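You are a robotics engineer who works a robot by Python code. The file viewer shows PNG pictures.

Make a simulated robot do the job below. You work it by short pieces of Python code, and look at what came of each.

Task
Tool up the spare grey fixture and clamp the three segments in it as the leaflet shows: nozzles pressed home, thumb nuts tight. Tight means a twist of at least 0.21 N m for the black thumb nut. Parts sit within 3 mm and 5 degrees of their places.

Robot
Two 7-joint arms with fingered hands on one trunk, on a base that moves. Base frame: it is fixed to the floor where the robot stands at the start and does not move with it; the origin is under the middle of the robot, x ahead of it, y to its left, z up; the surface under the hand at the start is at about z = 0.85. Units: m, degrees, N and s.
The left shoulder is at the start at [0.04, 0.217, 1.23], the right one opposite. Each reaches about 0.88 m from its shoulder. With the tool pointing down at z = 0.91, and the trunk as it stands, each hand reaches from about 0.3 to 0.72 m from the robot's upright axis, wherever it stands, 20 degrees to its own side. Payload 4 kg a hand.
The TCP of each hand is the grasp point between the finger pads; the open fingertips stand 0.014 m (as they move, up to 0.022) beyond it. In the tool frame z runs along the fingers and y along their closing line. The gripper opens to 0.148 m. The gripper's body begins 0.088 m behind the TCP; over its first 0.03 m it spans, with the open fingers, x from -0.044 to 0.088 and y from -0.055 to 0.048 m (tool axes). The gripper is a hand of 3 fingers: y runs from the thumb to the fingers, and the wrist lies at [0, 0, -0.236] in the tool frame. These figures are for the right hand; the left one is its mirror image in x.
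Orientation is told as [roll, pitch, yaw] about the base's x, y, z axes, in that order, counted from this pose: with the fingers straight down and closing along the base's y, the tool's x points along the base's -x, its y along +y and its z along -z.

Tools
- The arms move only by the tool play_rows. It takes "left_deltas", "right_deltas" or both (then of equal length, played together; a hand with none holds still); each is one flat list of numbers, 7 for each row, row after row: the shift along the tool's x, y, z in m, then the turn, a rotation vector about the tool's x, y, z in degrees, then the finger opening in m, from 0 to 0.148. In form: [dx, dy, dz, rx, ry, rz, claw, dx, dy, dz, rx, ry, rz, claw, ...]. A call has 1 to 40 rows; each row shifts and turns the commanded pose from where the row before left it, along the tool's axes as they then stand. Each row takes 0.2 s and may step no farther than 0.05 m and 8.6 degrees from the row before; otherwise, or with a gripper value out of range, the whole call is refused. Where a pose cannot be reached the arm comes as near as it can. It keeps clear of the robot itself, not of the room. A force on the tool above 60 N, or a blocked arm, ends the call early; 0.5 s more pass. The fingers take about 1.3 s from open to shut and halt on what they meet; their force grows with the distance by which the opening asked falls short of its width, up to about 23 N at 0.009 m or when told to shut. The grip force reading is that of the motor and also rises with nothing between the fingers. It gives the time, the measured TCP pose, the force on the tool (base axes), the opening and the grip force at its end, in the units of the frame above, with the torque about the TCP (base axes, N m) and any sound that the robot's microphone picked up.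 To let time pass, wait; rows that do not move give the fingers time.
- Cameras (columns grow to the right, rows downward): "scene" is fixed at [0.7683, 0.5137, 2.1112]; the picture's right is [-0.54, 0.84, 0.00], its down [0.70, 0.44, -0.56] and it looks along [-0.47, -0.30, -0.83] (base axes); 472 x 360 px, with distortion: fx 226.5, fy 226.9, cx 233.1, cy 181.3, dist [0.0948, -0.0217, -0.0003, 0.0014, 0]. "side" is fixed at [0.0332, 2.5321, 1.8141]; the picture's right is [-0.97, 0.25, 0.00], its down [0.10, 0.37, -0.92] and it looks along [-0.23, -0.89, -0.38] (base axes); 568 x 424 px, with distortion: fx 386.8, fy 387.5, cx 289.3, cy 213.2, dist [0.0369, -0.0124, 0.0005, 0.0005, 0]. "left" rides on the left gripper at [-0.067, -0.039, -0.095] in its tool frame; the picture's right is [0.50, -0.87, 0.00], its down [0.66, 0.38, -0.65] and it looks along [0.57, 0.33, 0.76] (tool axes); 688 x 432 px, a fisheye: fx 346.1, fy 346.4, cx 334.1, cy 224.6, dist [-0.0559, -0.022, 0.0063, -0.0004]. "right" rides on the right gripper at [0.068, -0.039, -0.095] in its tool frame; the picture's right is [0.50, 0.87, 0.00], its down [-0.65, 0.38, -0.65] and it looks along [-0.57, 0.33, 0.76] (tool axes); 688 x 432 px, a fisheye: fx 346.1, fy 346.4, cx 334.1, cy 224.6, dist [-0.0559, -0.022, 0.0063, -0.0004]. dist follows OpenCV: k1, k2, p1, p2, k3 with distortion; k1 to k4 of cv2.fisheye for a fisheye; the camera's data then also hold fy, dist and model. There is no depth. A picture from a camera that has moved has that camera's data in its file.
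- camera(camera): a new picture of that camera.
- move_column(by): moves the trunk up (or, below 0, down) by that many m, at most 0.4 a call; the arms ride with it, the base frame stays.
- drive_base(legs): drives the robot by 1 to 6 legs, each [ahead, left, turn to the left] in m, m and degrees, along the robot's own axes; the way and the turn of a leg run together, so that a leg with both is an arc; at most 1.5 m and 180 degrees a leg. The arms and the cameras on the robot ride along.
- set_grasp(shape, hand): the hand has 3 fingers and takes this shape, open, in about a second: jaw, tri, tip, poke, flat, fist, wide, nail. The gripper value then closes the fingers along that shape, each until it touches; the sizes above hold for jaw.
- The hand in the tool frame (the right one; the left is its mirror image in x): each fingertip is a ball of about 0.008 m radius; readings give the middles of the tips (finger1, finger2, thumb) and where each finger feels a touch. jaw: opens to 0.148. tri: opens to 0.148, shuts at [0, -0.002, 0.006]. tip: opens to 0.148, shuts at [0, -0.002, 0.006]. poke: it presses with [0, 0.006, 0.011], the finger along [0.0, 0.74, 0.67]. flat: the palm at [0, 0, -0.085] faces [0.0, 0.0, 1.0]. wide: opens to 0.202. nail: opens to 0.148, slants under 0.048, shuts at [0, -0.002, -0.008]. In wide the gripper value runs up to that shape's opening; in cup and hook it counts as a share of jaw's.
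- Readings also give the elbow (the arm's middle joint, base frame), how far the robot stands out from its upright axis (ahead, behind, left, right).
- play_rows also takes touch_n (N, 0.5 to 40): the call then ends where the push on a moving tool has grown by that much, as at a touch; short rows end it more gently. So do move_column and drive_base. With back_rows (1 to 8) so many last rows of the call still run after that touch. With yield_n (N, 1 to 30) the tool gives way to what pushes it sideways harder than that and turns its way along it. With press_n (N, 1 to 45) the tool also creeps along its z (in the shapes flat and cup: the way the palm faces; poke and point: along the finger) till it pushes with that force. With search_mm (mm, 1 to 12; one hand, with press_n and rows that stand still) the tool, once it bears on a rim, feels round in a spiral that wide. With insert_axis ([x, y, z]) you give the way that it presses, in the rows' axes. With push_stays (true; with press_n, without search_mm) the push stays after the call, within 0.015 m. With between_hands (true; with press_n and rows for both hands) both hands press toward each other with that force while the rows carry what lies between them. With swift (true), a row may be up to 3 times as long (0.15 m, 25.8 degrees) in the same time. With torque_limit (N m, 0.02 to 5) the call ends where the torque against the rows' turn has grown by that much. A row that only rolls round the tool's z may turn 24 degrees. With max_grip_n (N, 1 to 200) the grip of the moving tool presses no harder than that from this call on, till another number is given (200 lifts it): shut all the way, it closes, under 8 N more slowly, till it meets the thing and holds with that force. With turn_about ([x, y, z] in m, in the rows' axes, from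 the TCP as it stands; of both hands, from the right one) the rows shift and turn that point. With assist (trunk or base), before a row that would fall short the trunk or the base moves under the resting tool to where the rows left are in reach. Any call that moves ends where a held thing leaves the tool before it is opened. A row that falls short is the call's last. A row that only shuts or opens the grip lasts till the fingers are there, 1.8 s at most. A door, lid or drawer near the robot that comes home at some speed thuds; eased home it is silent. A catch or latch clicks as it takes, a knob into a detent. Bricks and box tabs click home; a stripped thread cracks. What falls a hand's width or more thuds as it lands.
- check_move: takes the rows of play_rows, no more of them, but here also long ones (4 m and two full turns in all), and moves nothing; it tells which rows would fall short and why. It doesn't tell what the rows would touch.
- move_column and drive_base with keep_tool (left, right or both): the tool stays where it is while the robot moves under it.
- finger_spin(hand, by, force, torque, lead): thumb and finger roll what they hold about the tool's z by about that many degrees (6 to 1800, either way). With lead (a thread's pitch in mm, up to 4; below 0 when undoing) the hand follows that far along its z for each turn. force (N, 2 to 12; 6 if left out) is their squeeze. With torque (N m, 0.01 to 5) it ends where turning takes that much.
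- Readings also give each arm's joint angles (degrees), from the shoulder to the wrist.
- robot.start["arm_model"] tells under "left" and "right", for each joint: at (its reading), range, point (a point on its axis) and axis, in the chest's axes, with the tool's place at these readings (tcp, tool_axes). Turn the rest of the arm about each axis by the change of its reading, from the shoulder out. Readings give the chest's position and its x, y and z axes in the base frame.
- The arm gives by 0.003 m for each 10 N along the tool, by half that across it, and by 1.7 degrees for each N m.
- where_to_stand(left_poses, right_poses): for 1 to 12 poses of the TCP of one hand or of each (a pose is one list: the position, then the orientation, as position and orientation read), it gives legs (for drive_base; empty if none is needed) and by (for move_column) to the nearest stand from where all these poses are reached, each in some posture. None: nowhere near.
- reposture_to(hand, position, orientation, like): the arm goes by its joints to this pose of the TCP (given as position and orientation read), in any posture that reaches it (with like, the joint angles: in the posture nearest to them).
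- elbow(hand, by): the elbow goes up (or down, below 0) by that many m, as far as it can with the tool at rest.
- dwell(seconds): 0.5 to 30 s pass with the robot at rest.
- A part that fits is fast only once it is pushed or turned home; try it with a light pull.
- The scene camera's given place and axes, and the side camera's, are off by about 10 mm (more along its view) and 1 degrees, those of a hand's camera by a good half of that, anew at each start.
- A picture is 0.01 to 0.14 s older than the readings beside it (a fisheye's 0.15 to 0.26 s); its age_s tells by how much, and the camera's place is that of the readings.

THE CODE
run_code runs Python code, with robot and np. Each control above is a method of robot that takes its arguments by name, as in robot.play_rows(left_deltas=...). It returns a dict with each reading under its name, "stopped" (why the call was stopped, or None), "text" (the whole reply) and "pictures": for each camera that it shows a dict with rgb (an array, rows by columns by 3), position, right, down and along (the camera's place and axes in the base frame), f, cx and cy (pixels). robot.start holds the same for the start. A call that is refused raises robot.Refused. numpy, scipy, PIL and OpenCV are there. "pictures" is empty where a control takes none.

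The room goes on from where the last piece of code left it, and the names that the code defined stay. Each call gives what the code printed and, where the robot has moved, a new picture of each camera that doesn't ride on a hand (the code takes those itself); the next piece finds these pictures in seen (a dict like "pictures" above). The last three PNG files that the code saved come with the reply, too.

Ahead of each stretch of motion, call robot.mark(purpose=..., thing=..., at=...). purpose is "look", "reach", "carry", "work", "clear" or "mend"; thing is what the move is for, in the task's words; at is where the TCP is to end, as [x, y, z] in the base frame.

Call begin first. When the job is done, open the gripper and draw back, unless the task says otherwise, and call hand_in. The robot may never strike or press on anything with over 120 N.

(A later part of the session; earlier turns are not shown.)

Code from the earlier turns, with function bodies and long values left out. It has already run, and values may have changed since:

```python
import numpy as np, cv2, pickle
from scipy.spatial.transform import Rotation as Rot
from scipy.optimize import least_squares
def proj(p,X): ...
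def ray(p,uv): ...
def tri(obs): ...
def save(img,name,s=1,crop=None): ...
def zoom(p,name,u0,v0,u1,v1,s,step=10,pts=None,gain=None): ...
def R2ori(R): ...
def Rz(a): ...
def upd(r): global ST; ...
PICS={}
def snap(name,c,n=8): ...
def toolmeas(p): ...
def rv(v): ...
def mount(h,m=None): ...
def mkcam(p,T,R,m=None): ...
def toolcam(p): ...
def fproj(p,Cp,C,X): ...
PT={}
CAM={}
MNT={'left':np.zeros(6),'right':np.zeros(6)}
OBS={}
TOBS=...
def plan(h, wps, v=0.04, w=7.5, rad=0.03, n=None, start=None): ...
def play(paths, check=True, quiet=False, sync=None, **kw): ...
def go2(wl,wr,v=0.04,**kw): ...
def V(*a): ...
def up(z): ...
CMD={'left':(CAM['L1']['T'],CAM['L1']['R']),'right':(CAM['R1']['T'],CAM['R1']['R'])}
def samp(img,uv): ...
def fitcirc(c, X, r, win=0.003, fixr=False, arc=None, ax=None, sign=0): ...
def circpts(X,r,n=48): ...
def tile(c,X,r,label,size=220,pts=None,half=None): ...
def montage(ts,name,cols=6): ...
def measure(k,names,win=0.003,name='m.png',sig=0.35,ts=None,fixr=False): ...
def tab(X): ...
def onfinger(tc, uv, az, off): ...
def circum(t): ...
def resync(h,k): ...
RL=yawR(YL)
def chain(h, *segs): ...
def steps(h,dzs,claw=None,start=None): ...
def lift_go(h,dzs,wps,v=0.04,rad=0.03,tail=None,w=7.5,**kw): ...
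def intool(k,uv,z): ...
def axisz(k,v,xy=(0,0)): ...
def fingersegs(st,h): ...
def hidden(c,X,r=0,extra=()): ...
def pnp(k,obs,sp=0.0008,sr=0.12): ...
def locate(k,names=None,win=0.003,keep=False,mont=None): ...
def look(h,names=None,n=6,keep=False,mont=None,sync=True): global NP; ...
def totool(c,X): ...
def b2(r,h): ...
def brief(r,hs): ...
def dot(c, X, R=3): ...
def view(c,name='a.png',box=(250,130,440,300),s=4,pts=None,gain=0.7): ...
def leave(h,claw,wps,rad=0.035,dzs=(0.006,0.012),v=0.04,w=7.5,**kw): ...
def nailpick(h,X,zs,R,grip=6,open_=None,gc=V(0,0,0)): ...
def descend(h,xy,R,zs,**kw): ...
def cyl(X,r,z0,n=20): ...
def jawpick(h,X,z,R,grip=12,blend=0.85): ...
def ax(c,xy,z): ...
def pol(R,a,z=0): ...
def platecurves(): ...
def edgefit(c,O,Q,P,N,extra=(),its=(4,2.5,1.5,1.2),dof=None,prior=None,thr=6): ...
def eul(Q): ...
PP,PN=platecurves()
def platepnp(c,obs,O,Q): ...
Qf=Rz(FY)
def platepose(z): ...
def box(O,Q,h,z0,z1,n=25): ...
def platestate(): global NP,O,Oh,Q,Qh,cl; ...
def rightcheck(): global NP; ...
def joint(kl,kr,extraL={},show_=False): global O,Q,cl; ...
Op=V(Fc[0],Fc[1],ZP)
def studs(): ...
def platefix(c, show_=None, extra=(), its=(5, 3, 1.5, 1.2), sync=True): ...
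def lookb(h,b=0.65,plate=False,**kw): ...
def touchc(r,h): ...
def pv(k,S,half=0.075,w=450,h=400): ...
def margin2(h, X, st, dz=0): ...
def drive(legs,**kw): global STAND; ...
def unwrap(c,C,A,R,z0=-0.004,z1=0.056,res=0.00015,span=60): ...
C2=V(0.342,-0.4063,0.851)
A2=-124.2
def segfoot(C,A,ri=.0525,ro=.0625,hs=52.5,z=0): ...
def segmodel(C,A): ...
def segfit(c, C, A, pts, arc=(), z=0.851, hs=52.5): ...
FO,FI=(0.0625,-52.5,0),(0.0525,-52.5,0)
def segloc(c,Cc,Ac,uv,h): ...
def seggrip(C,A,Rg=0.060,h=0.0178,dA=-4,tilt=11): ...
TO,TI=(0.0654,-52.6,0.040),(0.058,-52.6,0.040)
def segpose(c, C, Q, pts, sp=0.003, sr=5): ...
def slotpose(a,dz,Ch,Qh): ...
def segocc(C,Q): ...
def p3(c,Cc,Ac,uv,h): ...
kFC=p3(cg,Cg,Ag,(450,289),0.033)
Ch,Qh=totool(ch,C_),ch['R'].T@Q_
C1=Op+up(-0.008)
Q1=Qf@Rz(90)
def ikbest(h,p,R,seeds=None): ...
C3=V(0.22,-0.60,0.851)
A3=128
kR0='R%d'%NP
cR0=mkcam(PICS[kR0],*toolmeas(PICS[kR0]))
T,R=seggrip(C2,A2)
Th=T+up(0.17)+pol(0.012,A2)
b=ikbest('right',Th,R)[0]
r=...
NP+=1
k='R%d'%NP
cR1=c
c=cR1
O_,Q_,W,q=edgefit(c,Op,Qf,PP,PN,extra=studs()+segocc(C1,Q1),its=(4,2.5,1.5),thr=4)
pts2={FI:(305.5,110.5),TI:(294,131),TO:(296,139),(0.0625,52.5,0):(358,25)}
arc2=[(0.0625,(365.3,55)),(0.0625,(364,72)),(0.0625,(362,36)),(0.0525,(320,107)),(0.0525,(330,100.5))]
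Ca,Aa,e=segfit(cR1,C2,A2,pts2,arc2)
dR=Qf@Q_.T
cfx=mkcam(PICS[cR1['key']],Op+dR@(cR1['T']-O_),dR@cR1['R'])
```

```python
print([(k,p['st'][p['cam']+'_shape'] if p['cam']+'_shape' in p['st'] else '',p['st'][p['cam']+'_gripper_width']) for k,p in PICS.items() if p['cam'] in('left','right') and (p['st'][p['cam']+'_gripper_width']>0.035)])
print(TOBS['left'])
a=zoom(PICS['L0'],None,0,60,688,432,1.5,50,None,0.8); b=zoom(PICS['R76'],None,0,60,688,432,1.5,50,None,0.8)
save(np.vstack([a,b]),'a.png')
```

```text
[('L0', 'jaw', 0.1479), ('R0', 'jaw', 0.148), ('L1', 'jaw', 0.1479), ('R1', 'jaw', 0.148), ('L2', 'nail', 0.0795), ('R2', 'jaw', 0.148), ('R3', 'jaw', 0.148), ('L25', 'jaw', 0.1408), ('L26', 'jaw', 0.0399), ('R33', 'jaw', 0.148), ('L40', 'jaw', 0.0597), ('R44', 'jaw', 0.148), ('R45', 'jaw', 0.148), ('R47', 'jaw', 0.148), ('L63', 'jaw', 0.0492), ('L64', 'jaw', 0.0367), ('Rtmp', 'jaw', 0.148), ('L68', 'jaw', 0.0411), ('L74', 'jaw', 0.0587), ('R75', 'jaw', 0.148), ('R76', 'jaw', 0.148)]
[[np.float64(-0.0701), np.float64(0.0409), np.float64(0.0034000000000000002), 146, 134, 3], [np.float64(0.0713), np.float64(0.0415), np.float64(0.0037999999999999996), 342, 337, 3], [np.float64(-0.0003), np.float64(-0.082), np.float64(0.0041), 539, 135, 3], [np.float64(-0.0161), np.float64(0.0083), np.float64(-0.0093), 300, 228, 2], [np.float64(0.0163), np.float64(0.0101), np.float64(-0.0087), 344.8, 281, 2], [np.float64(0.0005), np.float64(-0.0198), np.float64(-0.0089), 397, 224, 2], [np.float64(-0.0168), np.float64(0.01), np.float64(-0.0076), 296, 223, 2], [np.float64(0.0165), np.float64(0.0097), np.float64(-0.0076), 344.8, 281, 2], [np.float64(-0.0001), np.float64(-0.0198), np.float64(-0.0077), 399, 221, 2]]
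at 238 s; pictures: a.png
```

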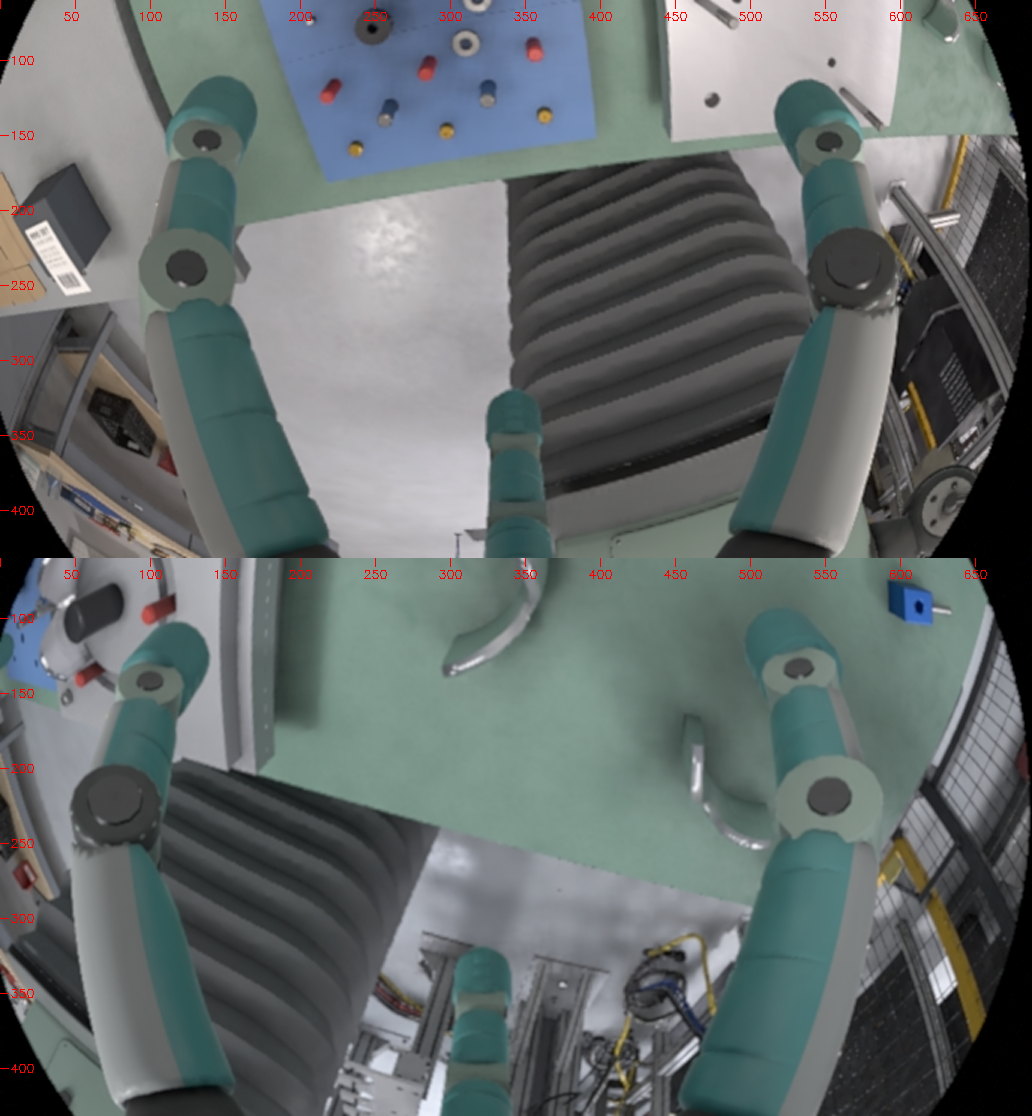

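```python
def blob(p,uv,rad,mode='dark'):
    u0,v0=int(uv[0]),int(uv[1]); w=p['rgb'][v0-rad:v0+rad+1,u0-rad:u0+rad+1].astype(float); g=w[...,1]
    cen=np.median(g[rad-2:rad+3,rad-2:rad+3]); yy,xx=np.mgrid[-rad:rad+1,-rad:rad+1]
    pts=[]
    for a in np.linspace(0,2*np.pi,40,endpoint=False):
        s=np.arange(2,rad,0.1); S=np.array(uv)+s[:,None]*[np.cos(a),np.sin(a)]; v=samp(p['rgb'].astype(np.float32),S[None])[0][:,1]
        d=v[10:]-v[:-10]; j=np.argmax(d>0.6*d.max()); 
        while j+1<len(d) and d[j+1]>d[j]: j+=1
        pts.append(S[j+5])
    pts=np.array(pts,np.float32); e=cv2.fitEllipse(pts); return np.array(e[0]),e[1],pts
Lf=[((137.5,153),13),((123.5,237),17),((552,154),12)]; Rf=[((532,133),14),((552,218.5),18),((99.5,141.5),12)]
ts=[];ML=[];MR=[]
for p,F,M_ in ((PICS['L0'],Lf,ML),(PICS['R76'],Rf,MR)):
    for uv,rad in F:
        cc,axs,pts=blob(p,uv,rad); M_.append(cc); print(cc.round(2),np.round(axs,1))
        ts.append(zoom(p,None,int(uv[0])-25,int(uv[1])-25,int(uv[0])+25,int(uv[1])+25,5,10,np.vstack([pts,cc]),0.7))
    uv=(568,237) if p['cam']=='left' else (76,221); ts.append(zoom(p,None,int(uv[0])-25,int(uv[1])-25,int(uv[0])+25,int(uv[1])+25,5,10,None,0.5))
    uv=(342,338) if p['cam']=='left' else (321,338); ts.append(zoom(p,None,int(uv[0])-25,int(uv[1])-25,int(uv[0])+25,int(uv[1])+25,5,10,None,0.7))
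montage(ts,'a.png',5)
print(PICS['L0']['st']['left_fingertips'],PICS['R76']['st']['right_fingertips'])
```

```text
[137.81 152.62] [13.5 19.6]
[124.05 237.99] [23.7 28. ]
[552.09 153.93] [13.1 18.3]
[531.97 132.98] [13.6 20.6]
[552.35 218.72] [26. 30.]
[ 99.58 141.61] [13.2 18. ]
[[-0.0701, 0.0409, 0.0054], [0.0713, 0.0415, 0.0058], [-0.0003, -0.082, 0.0061]] [[0.0715, 0.0411, 0.0057], [-0.0713, 0.0417, 0.0054], [0.0003, -0.0821, 0.0065]]
at 238 s; pictures: a.png
```

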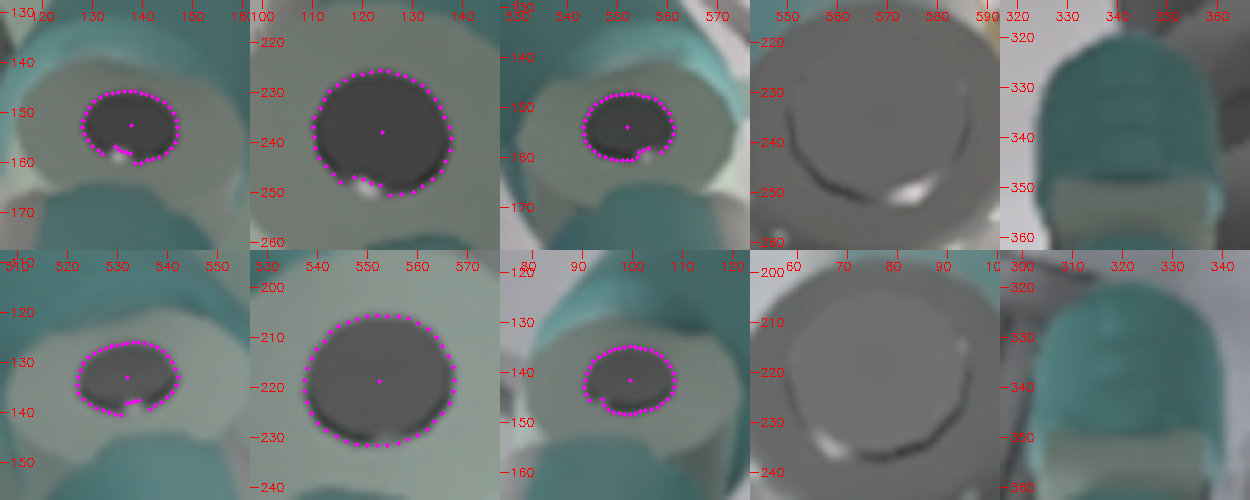

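```python
tl=toolcam(PICS['L0']); tr=toolcam(PICS['R76'])
def onplane(tc,uv,e,off):
    n=np.cross([0,0,1.],e); n*=np.sign(n@tc['position']); r=ray(tc,uv); return tc['position']+r*(off-n@tc['position'])/(n@r)
eF=V(-0.866,0.5,0); eT=V(0,-1,0)
XL=[onplane(tl,(137.8,153.0),eF,0.0105),onplane(tl,(124.0,238.4),eF,0.012),onplane(tl,(552.1,154.2),eT,0.0105),onplane(tl,(568.5,236),eT,0.0135)]
for uv,d in (((342.5,319.3),0.186),((342.3,348.7),0.17)): XL.append(tl['position']+ray(tl,uv)*d)
XL=np.array(XL); print((XL*1000).round(1)); XR=XL*[-1,1,1]
UR=np.array([(532,133.5),(552.35,218.7),(99.6,141.7),(76.5,221),(321.5,319),(321,349.3)])
print((proj(tr,XR)-UR).round(1))
def rmount(extra=None,sig=1.0):
    p=PICS['R76']
    def f(m):
        t,M=mount('right',m); return np.r_[((fproj(p,t,M,XR)-UR)/sig).ravel(),m[:3]/0.005,m[3:]/np.radians(0.8)]
    s=least_squares(f,MNT['right'],x_scale=1e-3); print(s.fun.round(1)); print((s.x*1000).round(1),(np.sqrt(np.diag(np.linalg.inv(s.jac.T@s.jac)))*1000).round(1),(MNT['right']*1000).round(1)); return s.x
mR=rmount()
c2=mkcam(PICS['R76'],*toolmeas(PICS['R76']),mR); o=edgefit(c2,Op,Qf,PP,PN,extra=studs()+segocc(C1,Q1),its=(6,4,2.5,1.5),thr=4); print((o[0]-Op)*1000,eul(o[1]),o[3]); print(segfit(c2,C2,A2,pts2,arc2))
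```

```text
[[-70.7  28.7 -20.3]
 [-61.7  21.8 -51.1]
 [-10.5 -76.  -19.9]
 [-13.5 -63.3 -51.6]
 [ 59.9  34.3   5.7]
 [ 54.6  31.9 -15.7]]
[[-3.1 -1.4]
 [-4.3 -2.2]
 [-2.8 -1.6]
 [-5.  -3.1]
 [-3.4 -0.3]
 [-3.3 -0.4]]
[ 0.3  0.4 -0.  -0.2  0.3  0.1 -0.3  0.1 -0.4 -0.2  0.1 -0.3  0.7  1.1
 -0.   0.2  1.1  0.4]
[ 3.7  5.6 -0.1  2.6 15.9  5.5] [0.4 0.6 0.2 4.9 3.8 3.3] [ 3.8  7.3 -0.3  6.8 17.2  3.6]
[-0.43798919 -0.99744022 -3.01737063] [ -0.53   0.02 -19.59] (198, 0.18)
(array([ 0.34187784, -0.40914776,  0.851     ]), np.float64(-124.24785462620746), array([-0.5,  0.6,  0.6,  0.2,  0.7,  0.7,  0.1,  0.9, -0.3,  1.4, -0.7,
        0.9, -0.4]))
at 238 s; pictures: none, as the robot has not moved
```

```python
MNT['right']=mR.copy(); TOBS['right']=[list(x)+list(u)+[1.0] for x,u in zip(XR,UR)]
g=Qh.T@(V(0,0,0.0055)-Ch); print('settled grip: R %.1f dA %.1f h %.1f'%(np.hypot(*g[:2])*1000,np.degrees(np.arctan2(g[1],g[0])),g[2]*1000),'tool axes in seg',Qh.T.round(3))
C2=V(0.3418,-0.4085,0.851); A2=-124.3
T,R=seggrip(C2,A2,Rg=0.059,h=0.0178,dA=-4,tilt=12.5)
Th=T-R[:,2]*0.05
robot.mark(purpose='reach',thing='segment 2',at=[float(x) for x in T])
r=go2([(V(0.47,0.02,1.035),RL,0.04)],[(Th,R,0.04)],v=0.035)
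NP+=1; k='R%d'%NP; snap(k,'right',10); c=mkcam(PICS[k],*toolmeas(PICS[k])); CAM[k]=c; c['key']=k; cR2=c; print(c['T'],Th)
zoom(c,'a.png',220,0,440,240,5,20,proj(c,np.vstack([segfoot(C2,A2),[C2+Rz(A2)@pol(*k) for k in (TI,TO,kFC)]])),0.8)
```

```text
settled grip: R 63.8 dA -1.2 h 16.2 tool axes in seg [[-0.011  0.973 -0.231]
 [ 1.     0.007 -0.016]
 [-0.014 -0.231 -0.973]]
t240.9 [0.4703, 0.0205, 1.0346] [-0.1, 0.1, -19.3] F[-0.4, -0.1, -0.2] w0.0396 g0.1
t240.9 [0.296, -0.4635, 0.9221] [-12.2, 0.1, 141.8] F[0.3, 0.4, -1.0] w0.0392 g0.1
[ 0.29652285 -0.46339811  0.92166494] [ 0.297788   -0.46422885  0.92298443]
at 241 s; pictures: scene, side, a.png
```

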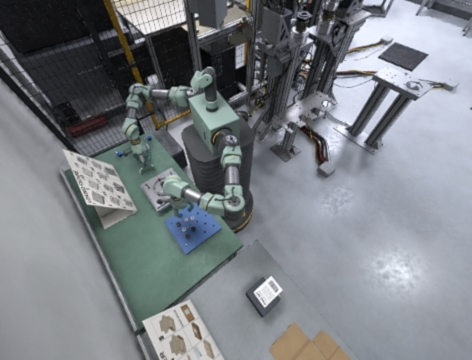

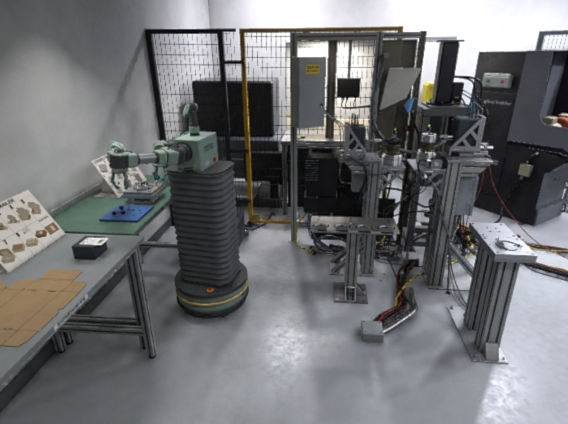

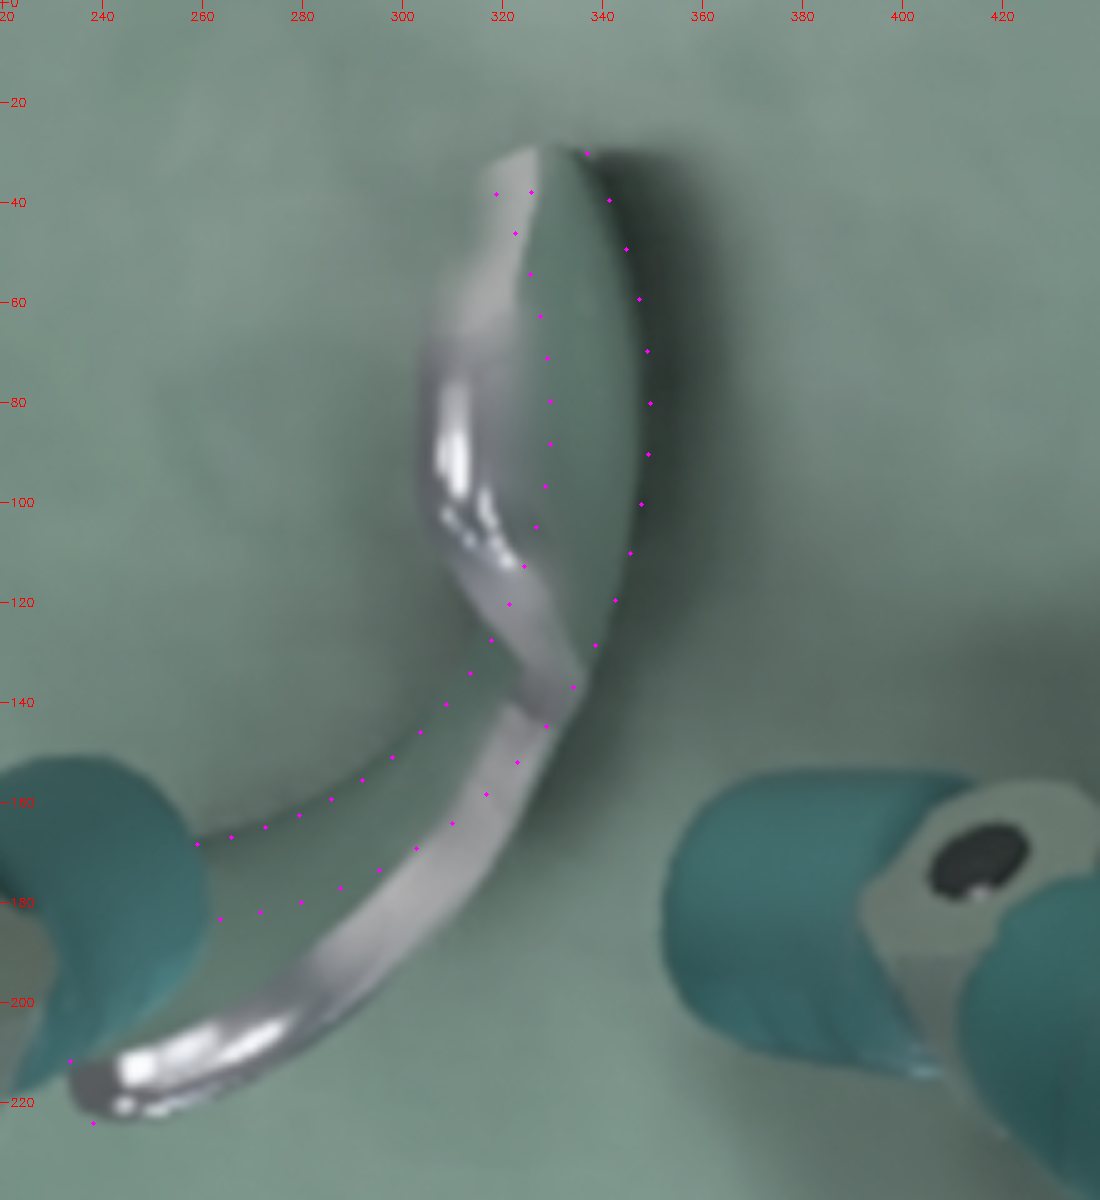

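```python
Ca,Aa,e=segfit(cR2,C2,A2,{TI:(233.5,212),TO:(238,223),(0.0625,52.5,0):(336,29.5)},[(0.0625,(347.7,80)),(0.0625,(344.8,110)),(0.0625,(343,48)),(0.0525,(266,165.5)),(0.0525,(286,158))]); print(Ca,Aa,e)
p0=CMD['right'][0]; CMD['right']=(p0+0.7*(cR2['T']-p0),CMD['right'][1])
T,R=seggrip(Ca,Aa,Rg=0.061,h=0.0178,dA=-4,tilt=12.5)
rows=[(T-R[:,2]*d,R) for d in (0.044,0.032,0.019,0.008,0.002,0,0,0,0)]
r=play({'right':(rows,[0.04]*5+[0.036,0.024,0,0])},max_grip_n=14)
NP+=1; k='R%d'%NP; snap(k,'right',10); c=mkcam(PICS[k],*toolmeas(PICS[k])); CAM[k]=c; c['key']=k; cR3=c; print(c['T'],T,r['right_fingertips'])
C2,A2=Ca,Aa
zoom(c,'a.png',180,30,440,310,4,20,proj(c,np.vstack([segfoot(C2,A2),[C2+Rz(A2)@pol(*k) for k in (TI,TO,kFC)]])),0.8)
```

```text
[ 0.34220297 -0.40796811  0.851     ] -124.01788874642307 [-0.5 -0.9 -0.3  0.5 -0.6 -0.5 -0.8  0.6 -0.5 -1.  -0.1]
t244.7 [0.3045, -0.4569, 0.8751] [-12.3, 0.0, 141.7] F[0.28, -0.4, 0.26] w0.0145 g12.1 | right_touch: [[0.0064, 0.0007, 0.0068], [-0.0078, 0.0016, 0.0069], [-0.003, -0.0058, 0.0064]]
[ 0.30419883 -0.45646439  0.87444412] [ 0.30389943 -0.45696287  0.87416963] [[0.0079, 0.0056, 0.003], [-0.0088, 0.0069, 0.0031], [-0.0002, -0.0114, 0.0054]]
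at 245 s; pictures: scene, side, a.png
```

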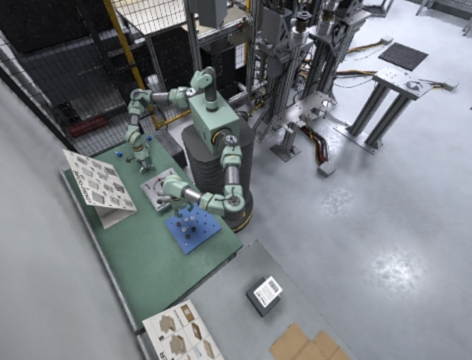

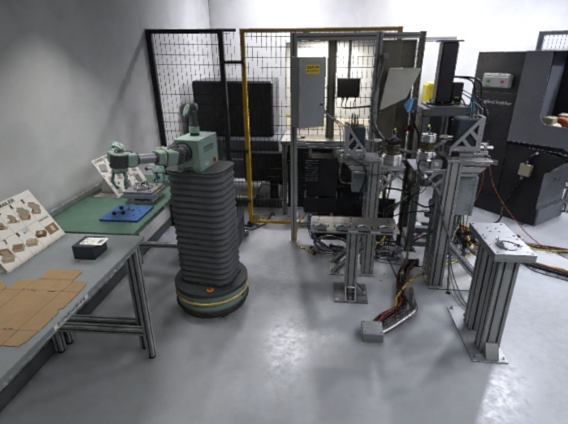

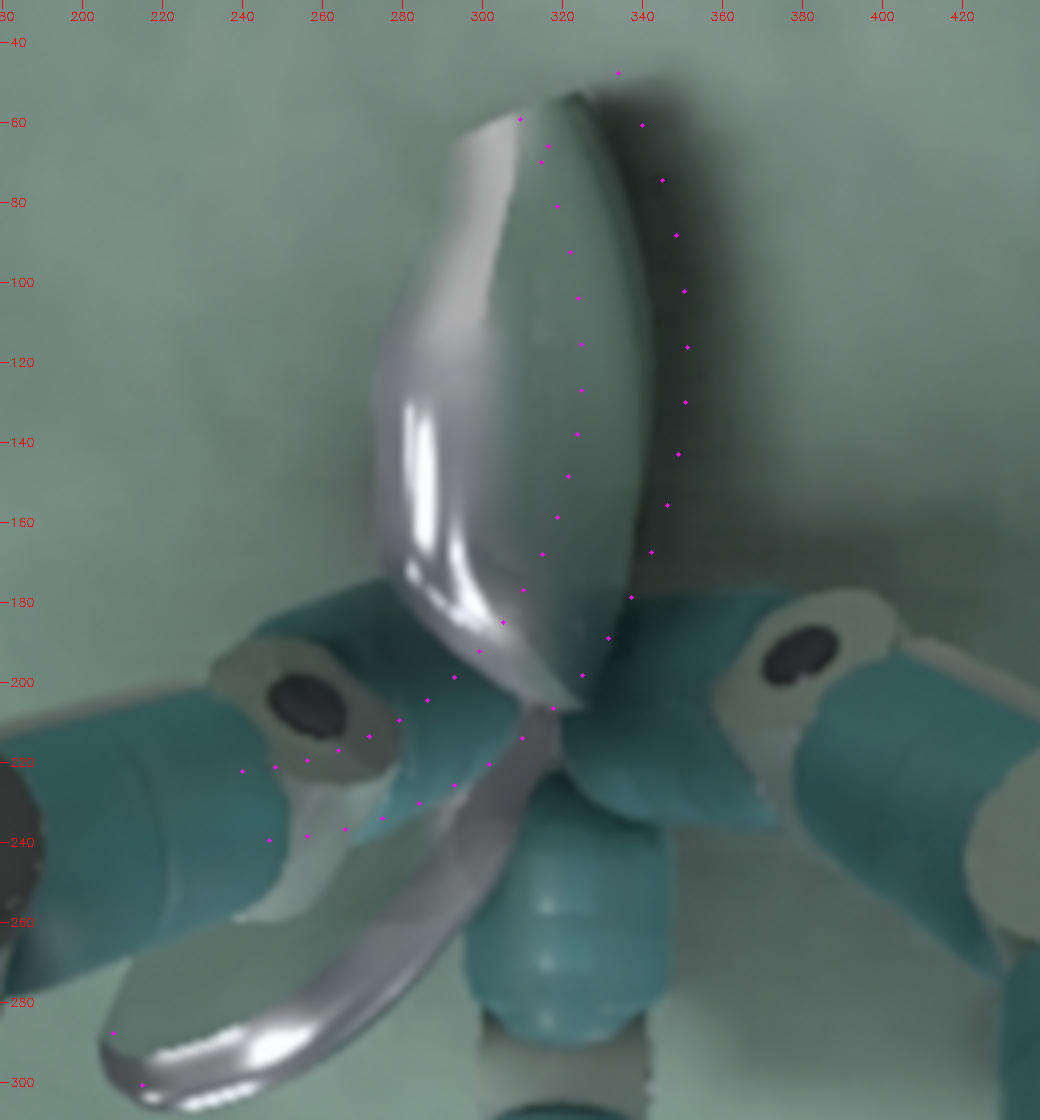

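```python
kCF=(0.0625,52.5,0)
Cb,Ab,e=segfit(cR3,C2,A2,{TI:(204.5,291),TO:(214,306),kCF:(325,52.5)},[(0.0625,(343,120)),(0.0625,(338.5,83)),(0.0625,(339.5,160))]); print(Cb,Ab,e)
for h_ in (0.026,0.029,0.031,0.033):
    print(h_,[np.round(p3(cc,Cc,Ac,uv,h_),4) for cc,Cc,Ac,uv in ((cR2,C2,A2,(316,33.5)),(cR3,Cb,Ab,(292.5,65.5)),(cR2,C2,A2,(327,29)),(cR3,Cb,Ab,(309.5,57.5)))])
Ch,Qh=totool(cR3,Cb),cR3['R'].T@Rz(Ab)
g=Qh.T@(V(0,0,0.0055)-Ch); print('grip: R %.1f dA %.1f h %.1f'%(np.hypot(*g[:2])*1000,np.degrees(np.arctan2(g[1],g[0])),g[2]*1000))
T1,R1=slotpose(-30,0.034,Ch,Qh); print(T1,R2ori(R1))
wps=[(V(*CMD['right'][0][:2],1.03),None,None),(T1+up(0.045),R1,None),(T1,R1,None)]
a,b=steps('right',[0.003,0.008]); cpl,dpl=plan('right',wps,v=0.04,rad=0.04,start=a[-1]); 
low=[]
for p,Rm in a+cpl:
    Cc=p+Rm@Ch; Qq=Rm@Qh; W=np.array([Cc+Qq@pol(.0575,t) for t in(-52,0,52)]); low.append((Qf.T@(W-Op).T*1000).T.round(0).tolist())
for l in low: print(l)
```

```text
[ 0.33971137 -0.40476817  0.851     ] -123.00187815552391 [ 1.3  0.7 -0.9 -1.6 -0.2  0.2 -0.7  0.8 -0.2]
0.026 [array([5.85000e-02, 5.26258e+01, 2.60000e-02]), array([5.81000e-02, 5.30286e+01, 2.60000e-02]), array([6.36000e-02, 5.23548e+01, 2.60000e-02]), array([6.37000e-02, 5.27572e+01, 2.60000e-02])]
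0.029 [array([5.9200e-02, 5.2392e+01, 2.9000e-02]), array([5.91000e-02, 5.29341e+01, 2.90000e-02]), array([6.4200e-02, 5.2147e+01, 2.9000e-02]), array([6.45000e-02, 5.26825e+01, 2.90000e-02])]
0.031 [array([5.9600e-02, 5.2239e+01, 3.1000e-02]), array([5.97000e-02, 5.28728e+01, 3.10000e-02]), array([6.45000e-02, 5.20105e+01, 3.10000e-02]), array([6.51000e-02, 5.26337e+01, 3.10000e-02])]
0.033 [array([6.01000e-02, 5.20883e+01, 3.30000e-02]), array([6.04000e-02, 5.28129e+01, 3.30000e-02]), array([6.49000e-02, 5.18756e+01, 3.30000e-02]), array([6.56000e-02, 5.25857e+01, 3.30000e-02])]
grip: R 61.6 dA -1.4 h 18.1
[ 0.42012266 -0.26728099  0.98595843] [-1.22738988e+01  8.53281692e-02 -1.45060853e+02]
[[-28.0, -214.0, -83.0], [11.0, -246.0, -83.0], [60.0, -234.0, -83.0]]
[[-28.0, -214.0, -75.0], [11.0, -246.0, -75.0], [60.0, -234.0, -75.0]]
[[-28.0, -214.0, -55.0], [11.0, -246.0, -55.0], [60.0, -234.0, -55.0]]
[[-28.0, -214.0, -16.0], [11.0, -246.0, -16.0], [60.0, -234.0, -16.0]]
[[-28.0, -214.0, 23.0], [11.0, -246.0, 23.0], [60.0, -234.0, 23.0]]
[[-26.0, -204.0, 60.0], [13.0, -236.0, 60.0], [62.0, -225.0, 60.0]]
[[-27.0, -193.0, 69.0], [16.0, -221.0, 69.0], [63.0, -204.0, 69.0]]
[[-27.0, -183.0, 70.0], [18.0, -204.0, 70.0], [63.0, -182.0, 70.0]]
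[[-26.0, -167.0, 70.0], [22.0, -182.0, 70.0], [64.0, -154.0, 70.0]]
[[-23.0, -151.0, 70.0], [26.0, -160.0, 70.0], [64.0, -127.0, 70.0]]
[[-20.0, -135.0, 71.0], [30.0, -138.0, 71.0], [63.0, -100.0, 71.0]]
[[-16.0, -120.0, 71.0], [34.0, -116.0, 71.0], [62.0, -75.0, 71.0]]
[[-12.0, -105.0, 71.0], [38.0, -95.0, 71.0], [60.0, -50.0, 71.0]]
[[-6.0, -89.0, 71.0], [42.0, -73.0, 71.0], [58.0, -25.0, 71.0]]
[[-2.0, -85.0, 71.0], [43.0, -62.0, 71.0], [54.0, -13.0, 71.0]]
[[2.0, -84.0, 70.0], [44.0, -56.0, 70.0], [48.0, -5.0, 70.0]]
[[8.0, -59.0, 45.0], [49.0, -30.0, 45.0], [53.0, 20.0, 45.0]]
[[8.0, -57.0, 26.0], [50.0, -29.0, 26.0], [53.0, 22.0, 26.0]]
at 245 s; pictures: none, as the robot has not moved
```

```python
kCI=p3(cR3,Cb,Ab,(292.5,65.5),0.029); kCO=p3(cR3,Cb,Ab,(309.5,57.5),0.029); kCF2=p3(cR3,Cb,Ab,(325,52.5),0); kTI2=p3(cR3,Cb,Ab,(204.5,291),0.04); kTO2=p3(cR3,Cb,Ab,(214,306),0.04); kV2=p3(cR3,Cb,Ab,(326,206.5),0.024)
robot.mark(purpose='carry',thing='segment 2',at=[float(x) for x in T1-up(0.034)])
wps=[(V(*CMD['right'][0][:2],1.025),None,None),(T1+up(0.04),R1,None),(T1,R1,None)]
r=lift_go('right',[0.003,0.008],wps,v=0.036,rad=[0.04,0.025])
def rlook(plate=True,extra=(),show_=None,its=(5,3,1.5,1.2),h='right'):
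    global NP
    NP+=1; k=h[0].upper()+'%d'%NP; snap(k,h,10); c=mkcam(PICS[k],*toolmeas(PICS[k])); c['key']=k; CAM[k]=c
    if plate:
        O_,Q_,W,q=edgefit(c,Op,Qf,PP,PN,extra=studs()+SEGOCC+list(extra(c) if callable(extra) else extra),its=its,thr=4)
        dR=Qf@Q_.T; T=Op+dR@(c['T']-O_); R=dR@c['R']; c2=mkcam(PICS[k],T,R); c2['key']=k; CAM[k]=c2
        print(k,'plate fix',T.round(4),R2ori(R).round(2),'moved',((T-c['T'])*1000).round(1),'vs cmd',((T-CMD[h][0])*1000).round(1),(R2ori(R)-R2ori(CMD[h][1])).round(2),q)
        if show_: zoom(c2,show_,0,0,688,432,1.8,50,proj(c,W),0.8)
        return c2
    print(k,c['T'].round(4),'vs cmd',((c['T']-CMD[h][0])*1000).round(1)); return c
SEGOCC=segocc(C1,Q1)
c=cR4=rlook(extra=lambda c:segocc(c['T']+c['R']@Ch,c['R']@Qh),show_='b.png')
Cw=c['T']+c['R']@Ch; Qw=c['R']@Qh
KS=(kCI,kCO,kCF2,kTI2,kTO2,kV2)
zoom(c,'a.png',180,30,440,320,4,20,proj(c,[Cw+Qw@pol(*k) for k in KS]),0.8)
```

```text
t248.9 [0.4208, -0.2659, 0.9877] [-12.4, 0.0, -145.3] F[-0.1, -0.5, -2.5] w0.0142 g13.7 | right_touch: [[0.0079, -0.0012, 0.0091], [-0.0091, -0.0003, 0.0079], [-0.0009, -0.0075, 0.0063]]
R79 plate fix [ 0.4199 -0.2636  0.987 ] [-1.2780e+01 -6.0000e-02 -1.4526e+02] moved [-1.5  2.4  0.1] vs cmd [-0.2  3.7  1. ] [-0.5  -0.14 -0.2 ] (160, 0.18)
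at 249 s; pictures: scene, side, b.png, a.png
```

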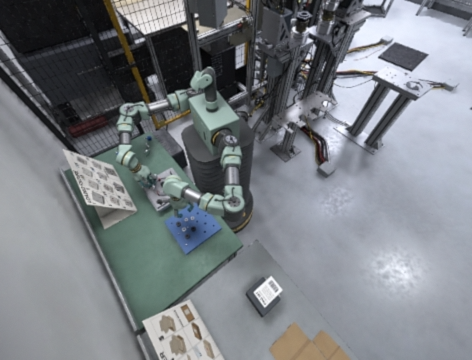

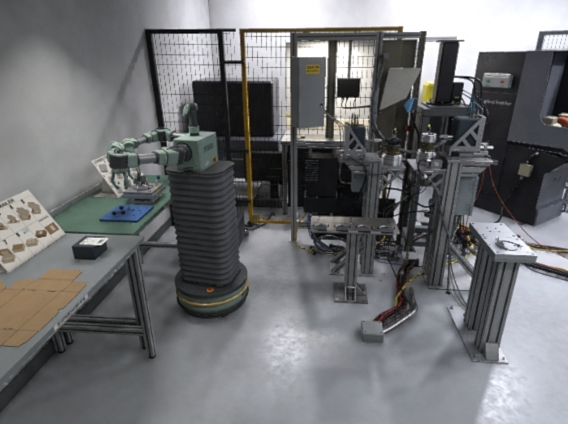

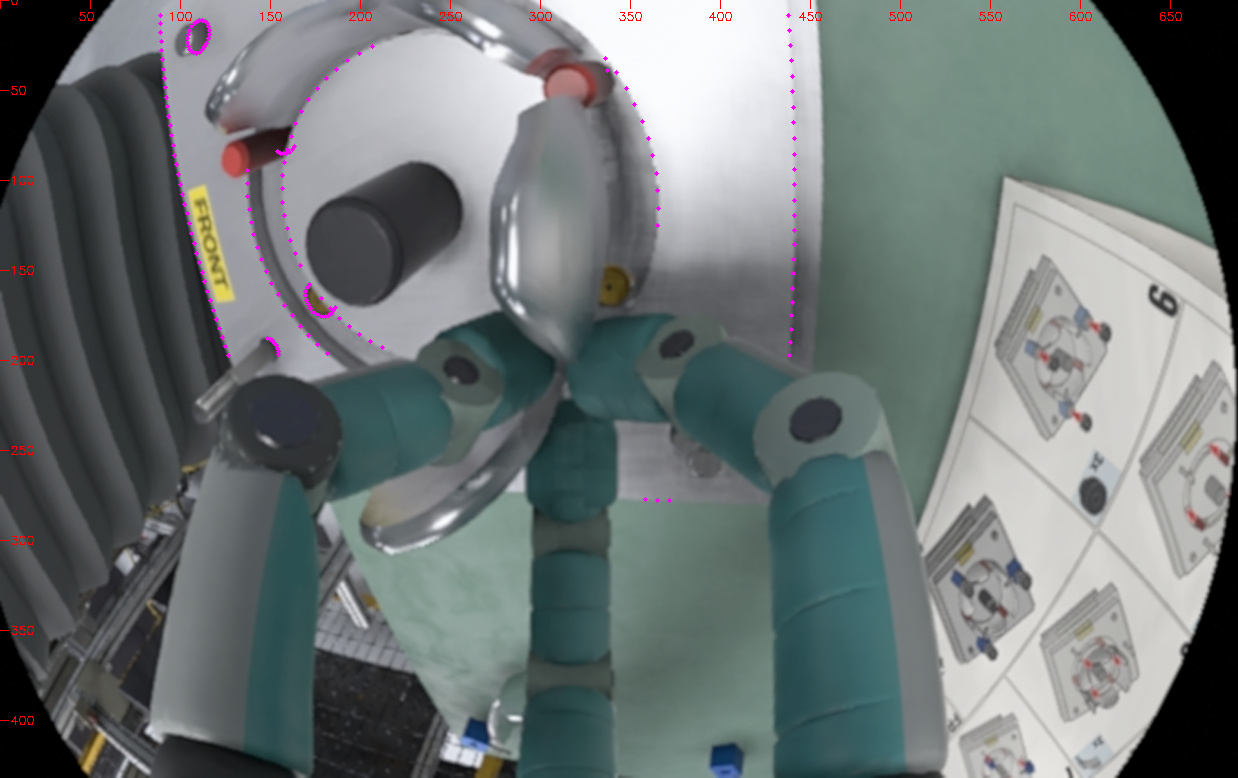

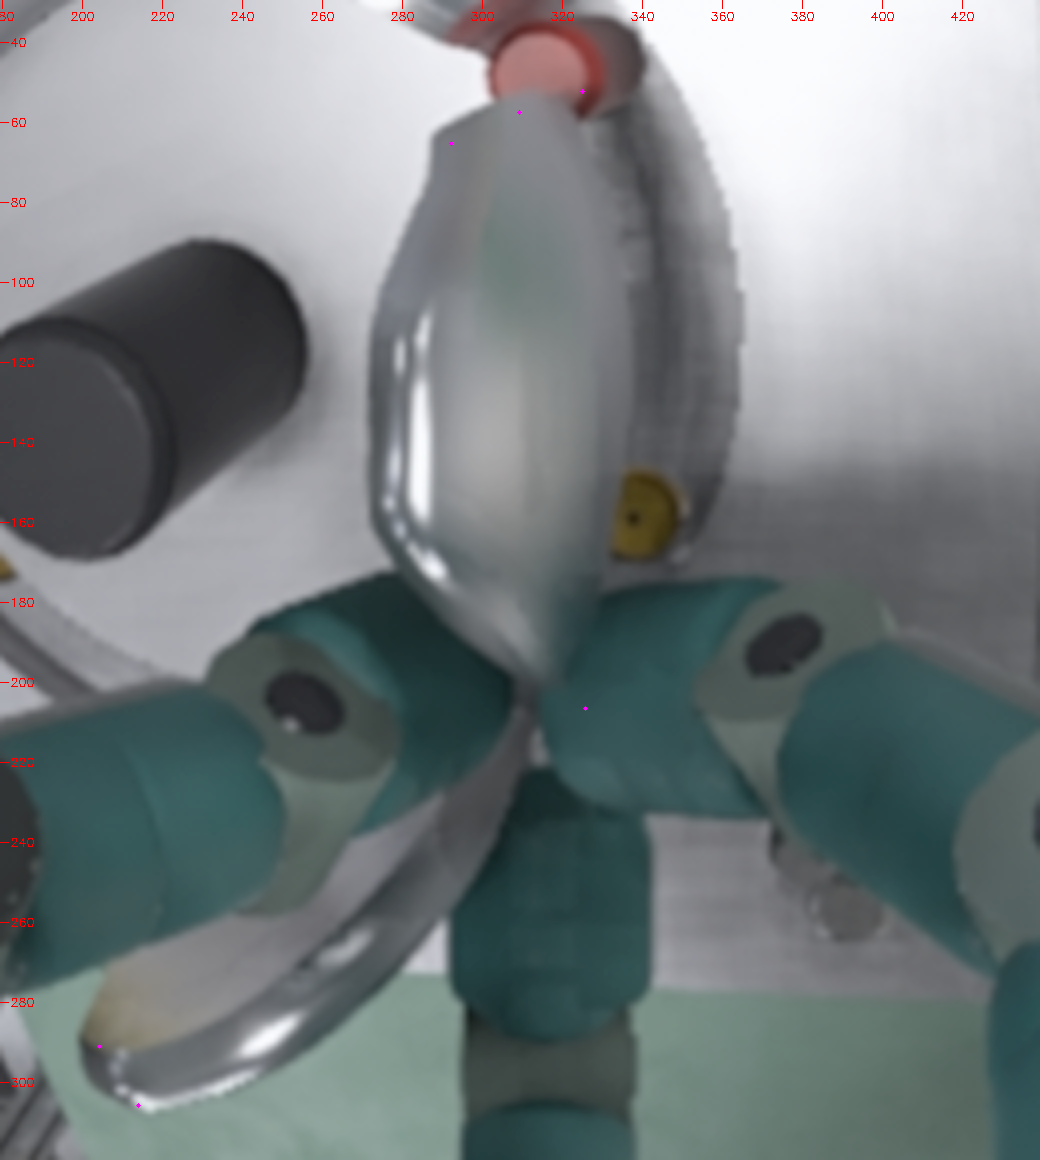

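```python
def zs(c,box,s,pts=None):
    u0,v0,u1,v1=box; q=dict(c); im=c['rgb'].astype(np.float32); w=im[v0:v1,u0:u1]; lo,hi=np.percentile(w,[1,99]); q['rgb']=np.clip((im-lo)/(hi-lo)*255,0,255).astype(np.uint8)
    return zoom(q,None,u0,v0,u1,v1,s,10,pts)
bx=[(275,40,345,100),(190,265,260,325),(285,170,355,230)]
save(np.vstack([np.hstack([zs(cc,b,7) for b in bx]) for cc in (cR3,cR4)]),'a.png')
```

```text
at 249 s; pictures: a.png
```

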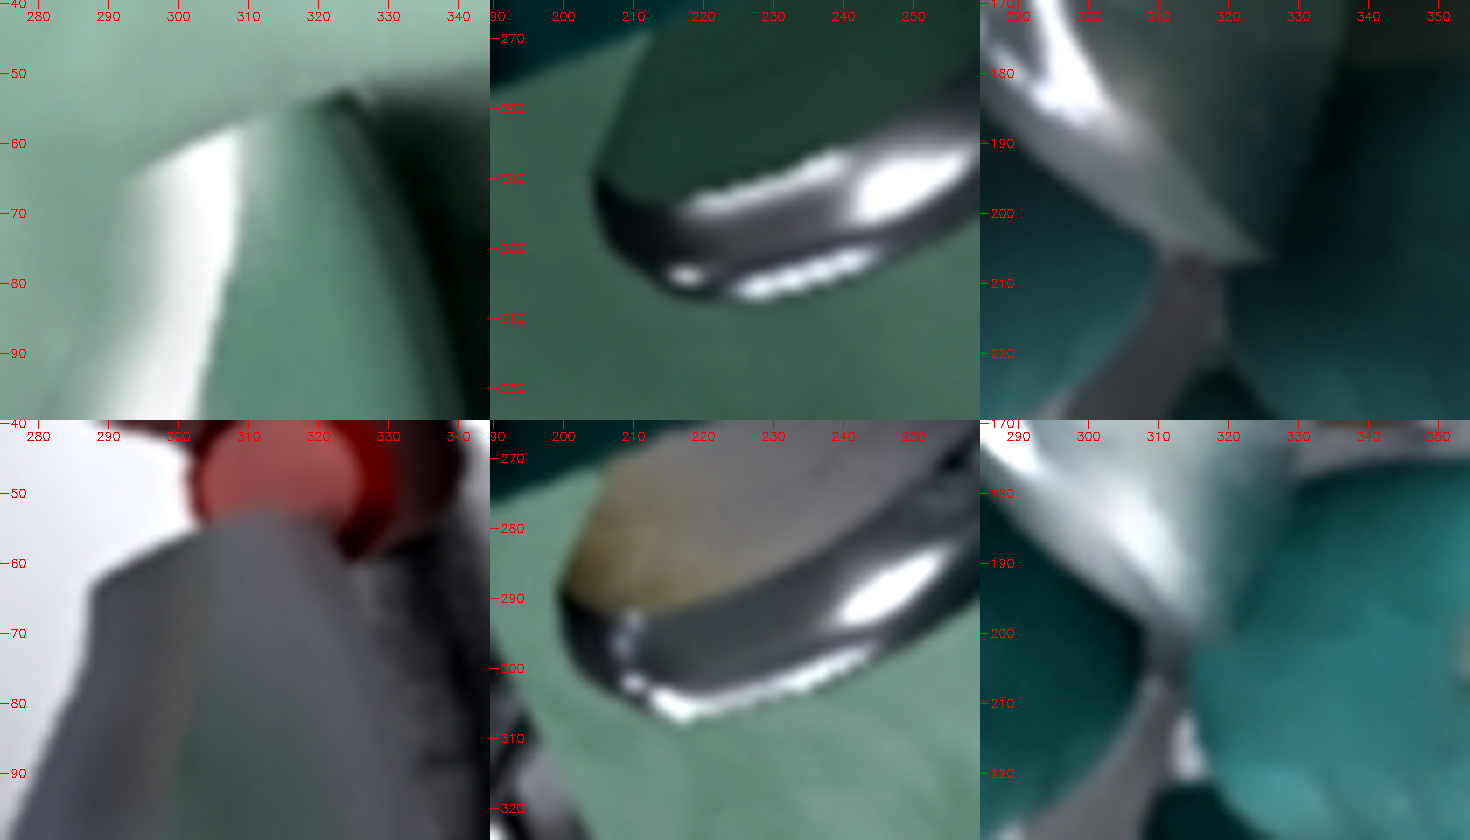

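```python
pts={kCI:(288.5,62.5),kCO:(305,54.5),kCF2:(319,52.5),kTI2:(199.5,290),kTO2:(209,305.3),kV2:(320.5,201.5)}
C_,Q_=segpose(cR4,Cw,Qw,pts)
def segrep(C_,Q_,a): print('centre',(Qf.T@(C_-Op)*1000).round(1),'rot',eul((Qf@Rz(a)).T@Q_),'foot err',[(((Qf@Rz(a)).T@(C_+Q_@pol(.0575,t)-Op)-pol(.0575,t,-0.008))*1000).round(1).tolist() for t in(-52.5,0,52.5)])
segrep(C_,Q_,-30)
Ch,Qh=totool(cR4,C_),cR4['R'].T@Q_
T1,R1=slotpose(-30,0.031,Ch,Qh); print(T1.round(4),R2ori(R1).round(2))
g=Qh.T@(V(0,0,0.0055)-Ch); print('grip: R %.1f dA %.1f h %.1f'%(np.hypot(*g[:2])*1000,np.degrees(np.arctan2(g[1],g[0])),g[2]*1000))
```

```text
res [ 0.1 -0.3  0.1 -0.2 -0.5  0.1  0.1 -0.3  0.  -0.1  0.2  0.8] shift [-2.1  1.3 -1.5] rot [-2.5  0.8  0. ] sd [0.2 0.1 0.4] [0.6 0.4 0.2]
centre [-4.5  3.6 27. ] rot [-2.57  1.31 -0.18] foot err [[-5.9, 0.8, 36.2], [-5.8, 0.7, 33.6], [-5.7, 0.7, 32.1]]
[ 0.4219 -0.2687  0.9845] [ -11.71    2.62 -145.08]
grip: R 63.9 dA -0.7 h 19.6
at 249 s; pictures: none, as the robot has not moved
```

```python
def slotpose2(a,dz,Ch,Qh,keep=0.25,Qnow=None):
    Qt=Qf@Rz(a)
    if Qnow is not None:
        e=Rot.from_matrix(Qt.T@Qnow).as_rotvec(); Qt=Qt@rv(e*[keep,keep,0])
    R=Qt@Qh.T; piv=pol(.055,0); return Op+up(-0.008+dz)+Qf@Rz(a)@piv-R@(Ch+Qh@piv),R
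T1,R1=slotpose2(-30,0.032,Ch,Qh,0.25,Q_)
p0=CMD['right'][0].copy(); CMD['right']=(p0+0.85*(cR4['T']-p0),CMD['right'][1])
r=play({'right':([(T1-up(d),R1) for d in (0,0.001,0.004,0.009,0.014,0.018)],[0]*6)},touch_n=4)
c=cR5=rlook(extra=lambda c:segocc(c['T']+c['R']@Ch,c['R']@Qh),show_=None)
Cw=c['T']+c['R']@Ch; Qw=c['R']@Qh; segrep(Cw,Qw,-30)
zoom(c,'a.png',180,20,440,320,4,20,proj(c,[Cw+Qw@pol(*k) for k in KS]),0.8)
save(np.vstack([np.hstack([zs(cc,b,7) for b in bx]) for cc in (cR4,cR5)]),'b.png')
```

```text
t251.2 [0.4228, -0.2712, 0.9671] [-12.2, 1.9, -145.4] F[0.0, 0.2, -2.7] w0.0142 g14.2 | right_touch: [[0.0078, -0.0011, 0.0094], [-0.0094, -0.0002, 0.0084], [-0.0007, -0.0071, 0.0056]]
R80 plate fix [ 0.4226 -0.2694  0.9664] [ -12.48    1.87 -145.32] moved [ 0.1  2.8 -0.2] vs cmd [ 0.4 -0.8 -1. ] [-0.5  -0.08 -0.23] (136, 0.19)
centre [ 0.6 -0.3  5.9] rot [-0.67  0.83 -0.21] foot err [[0.5, -0.1, 13.9], [0.6, -0.2, 13.1], [0.8, -0.1, 12.8]]
at 251 s; pictures: scene, side, a.png, b.png
```

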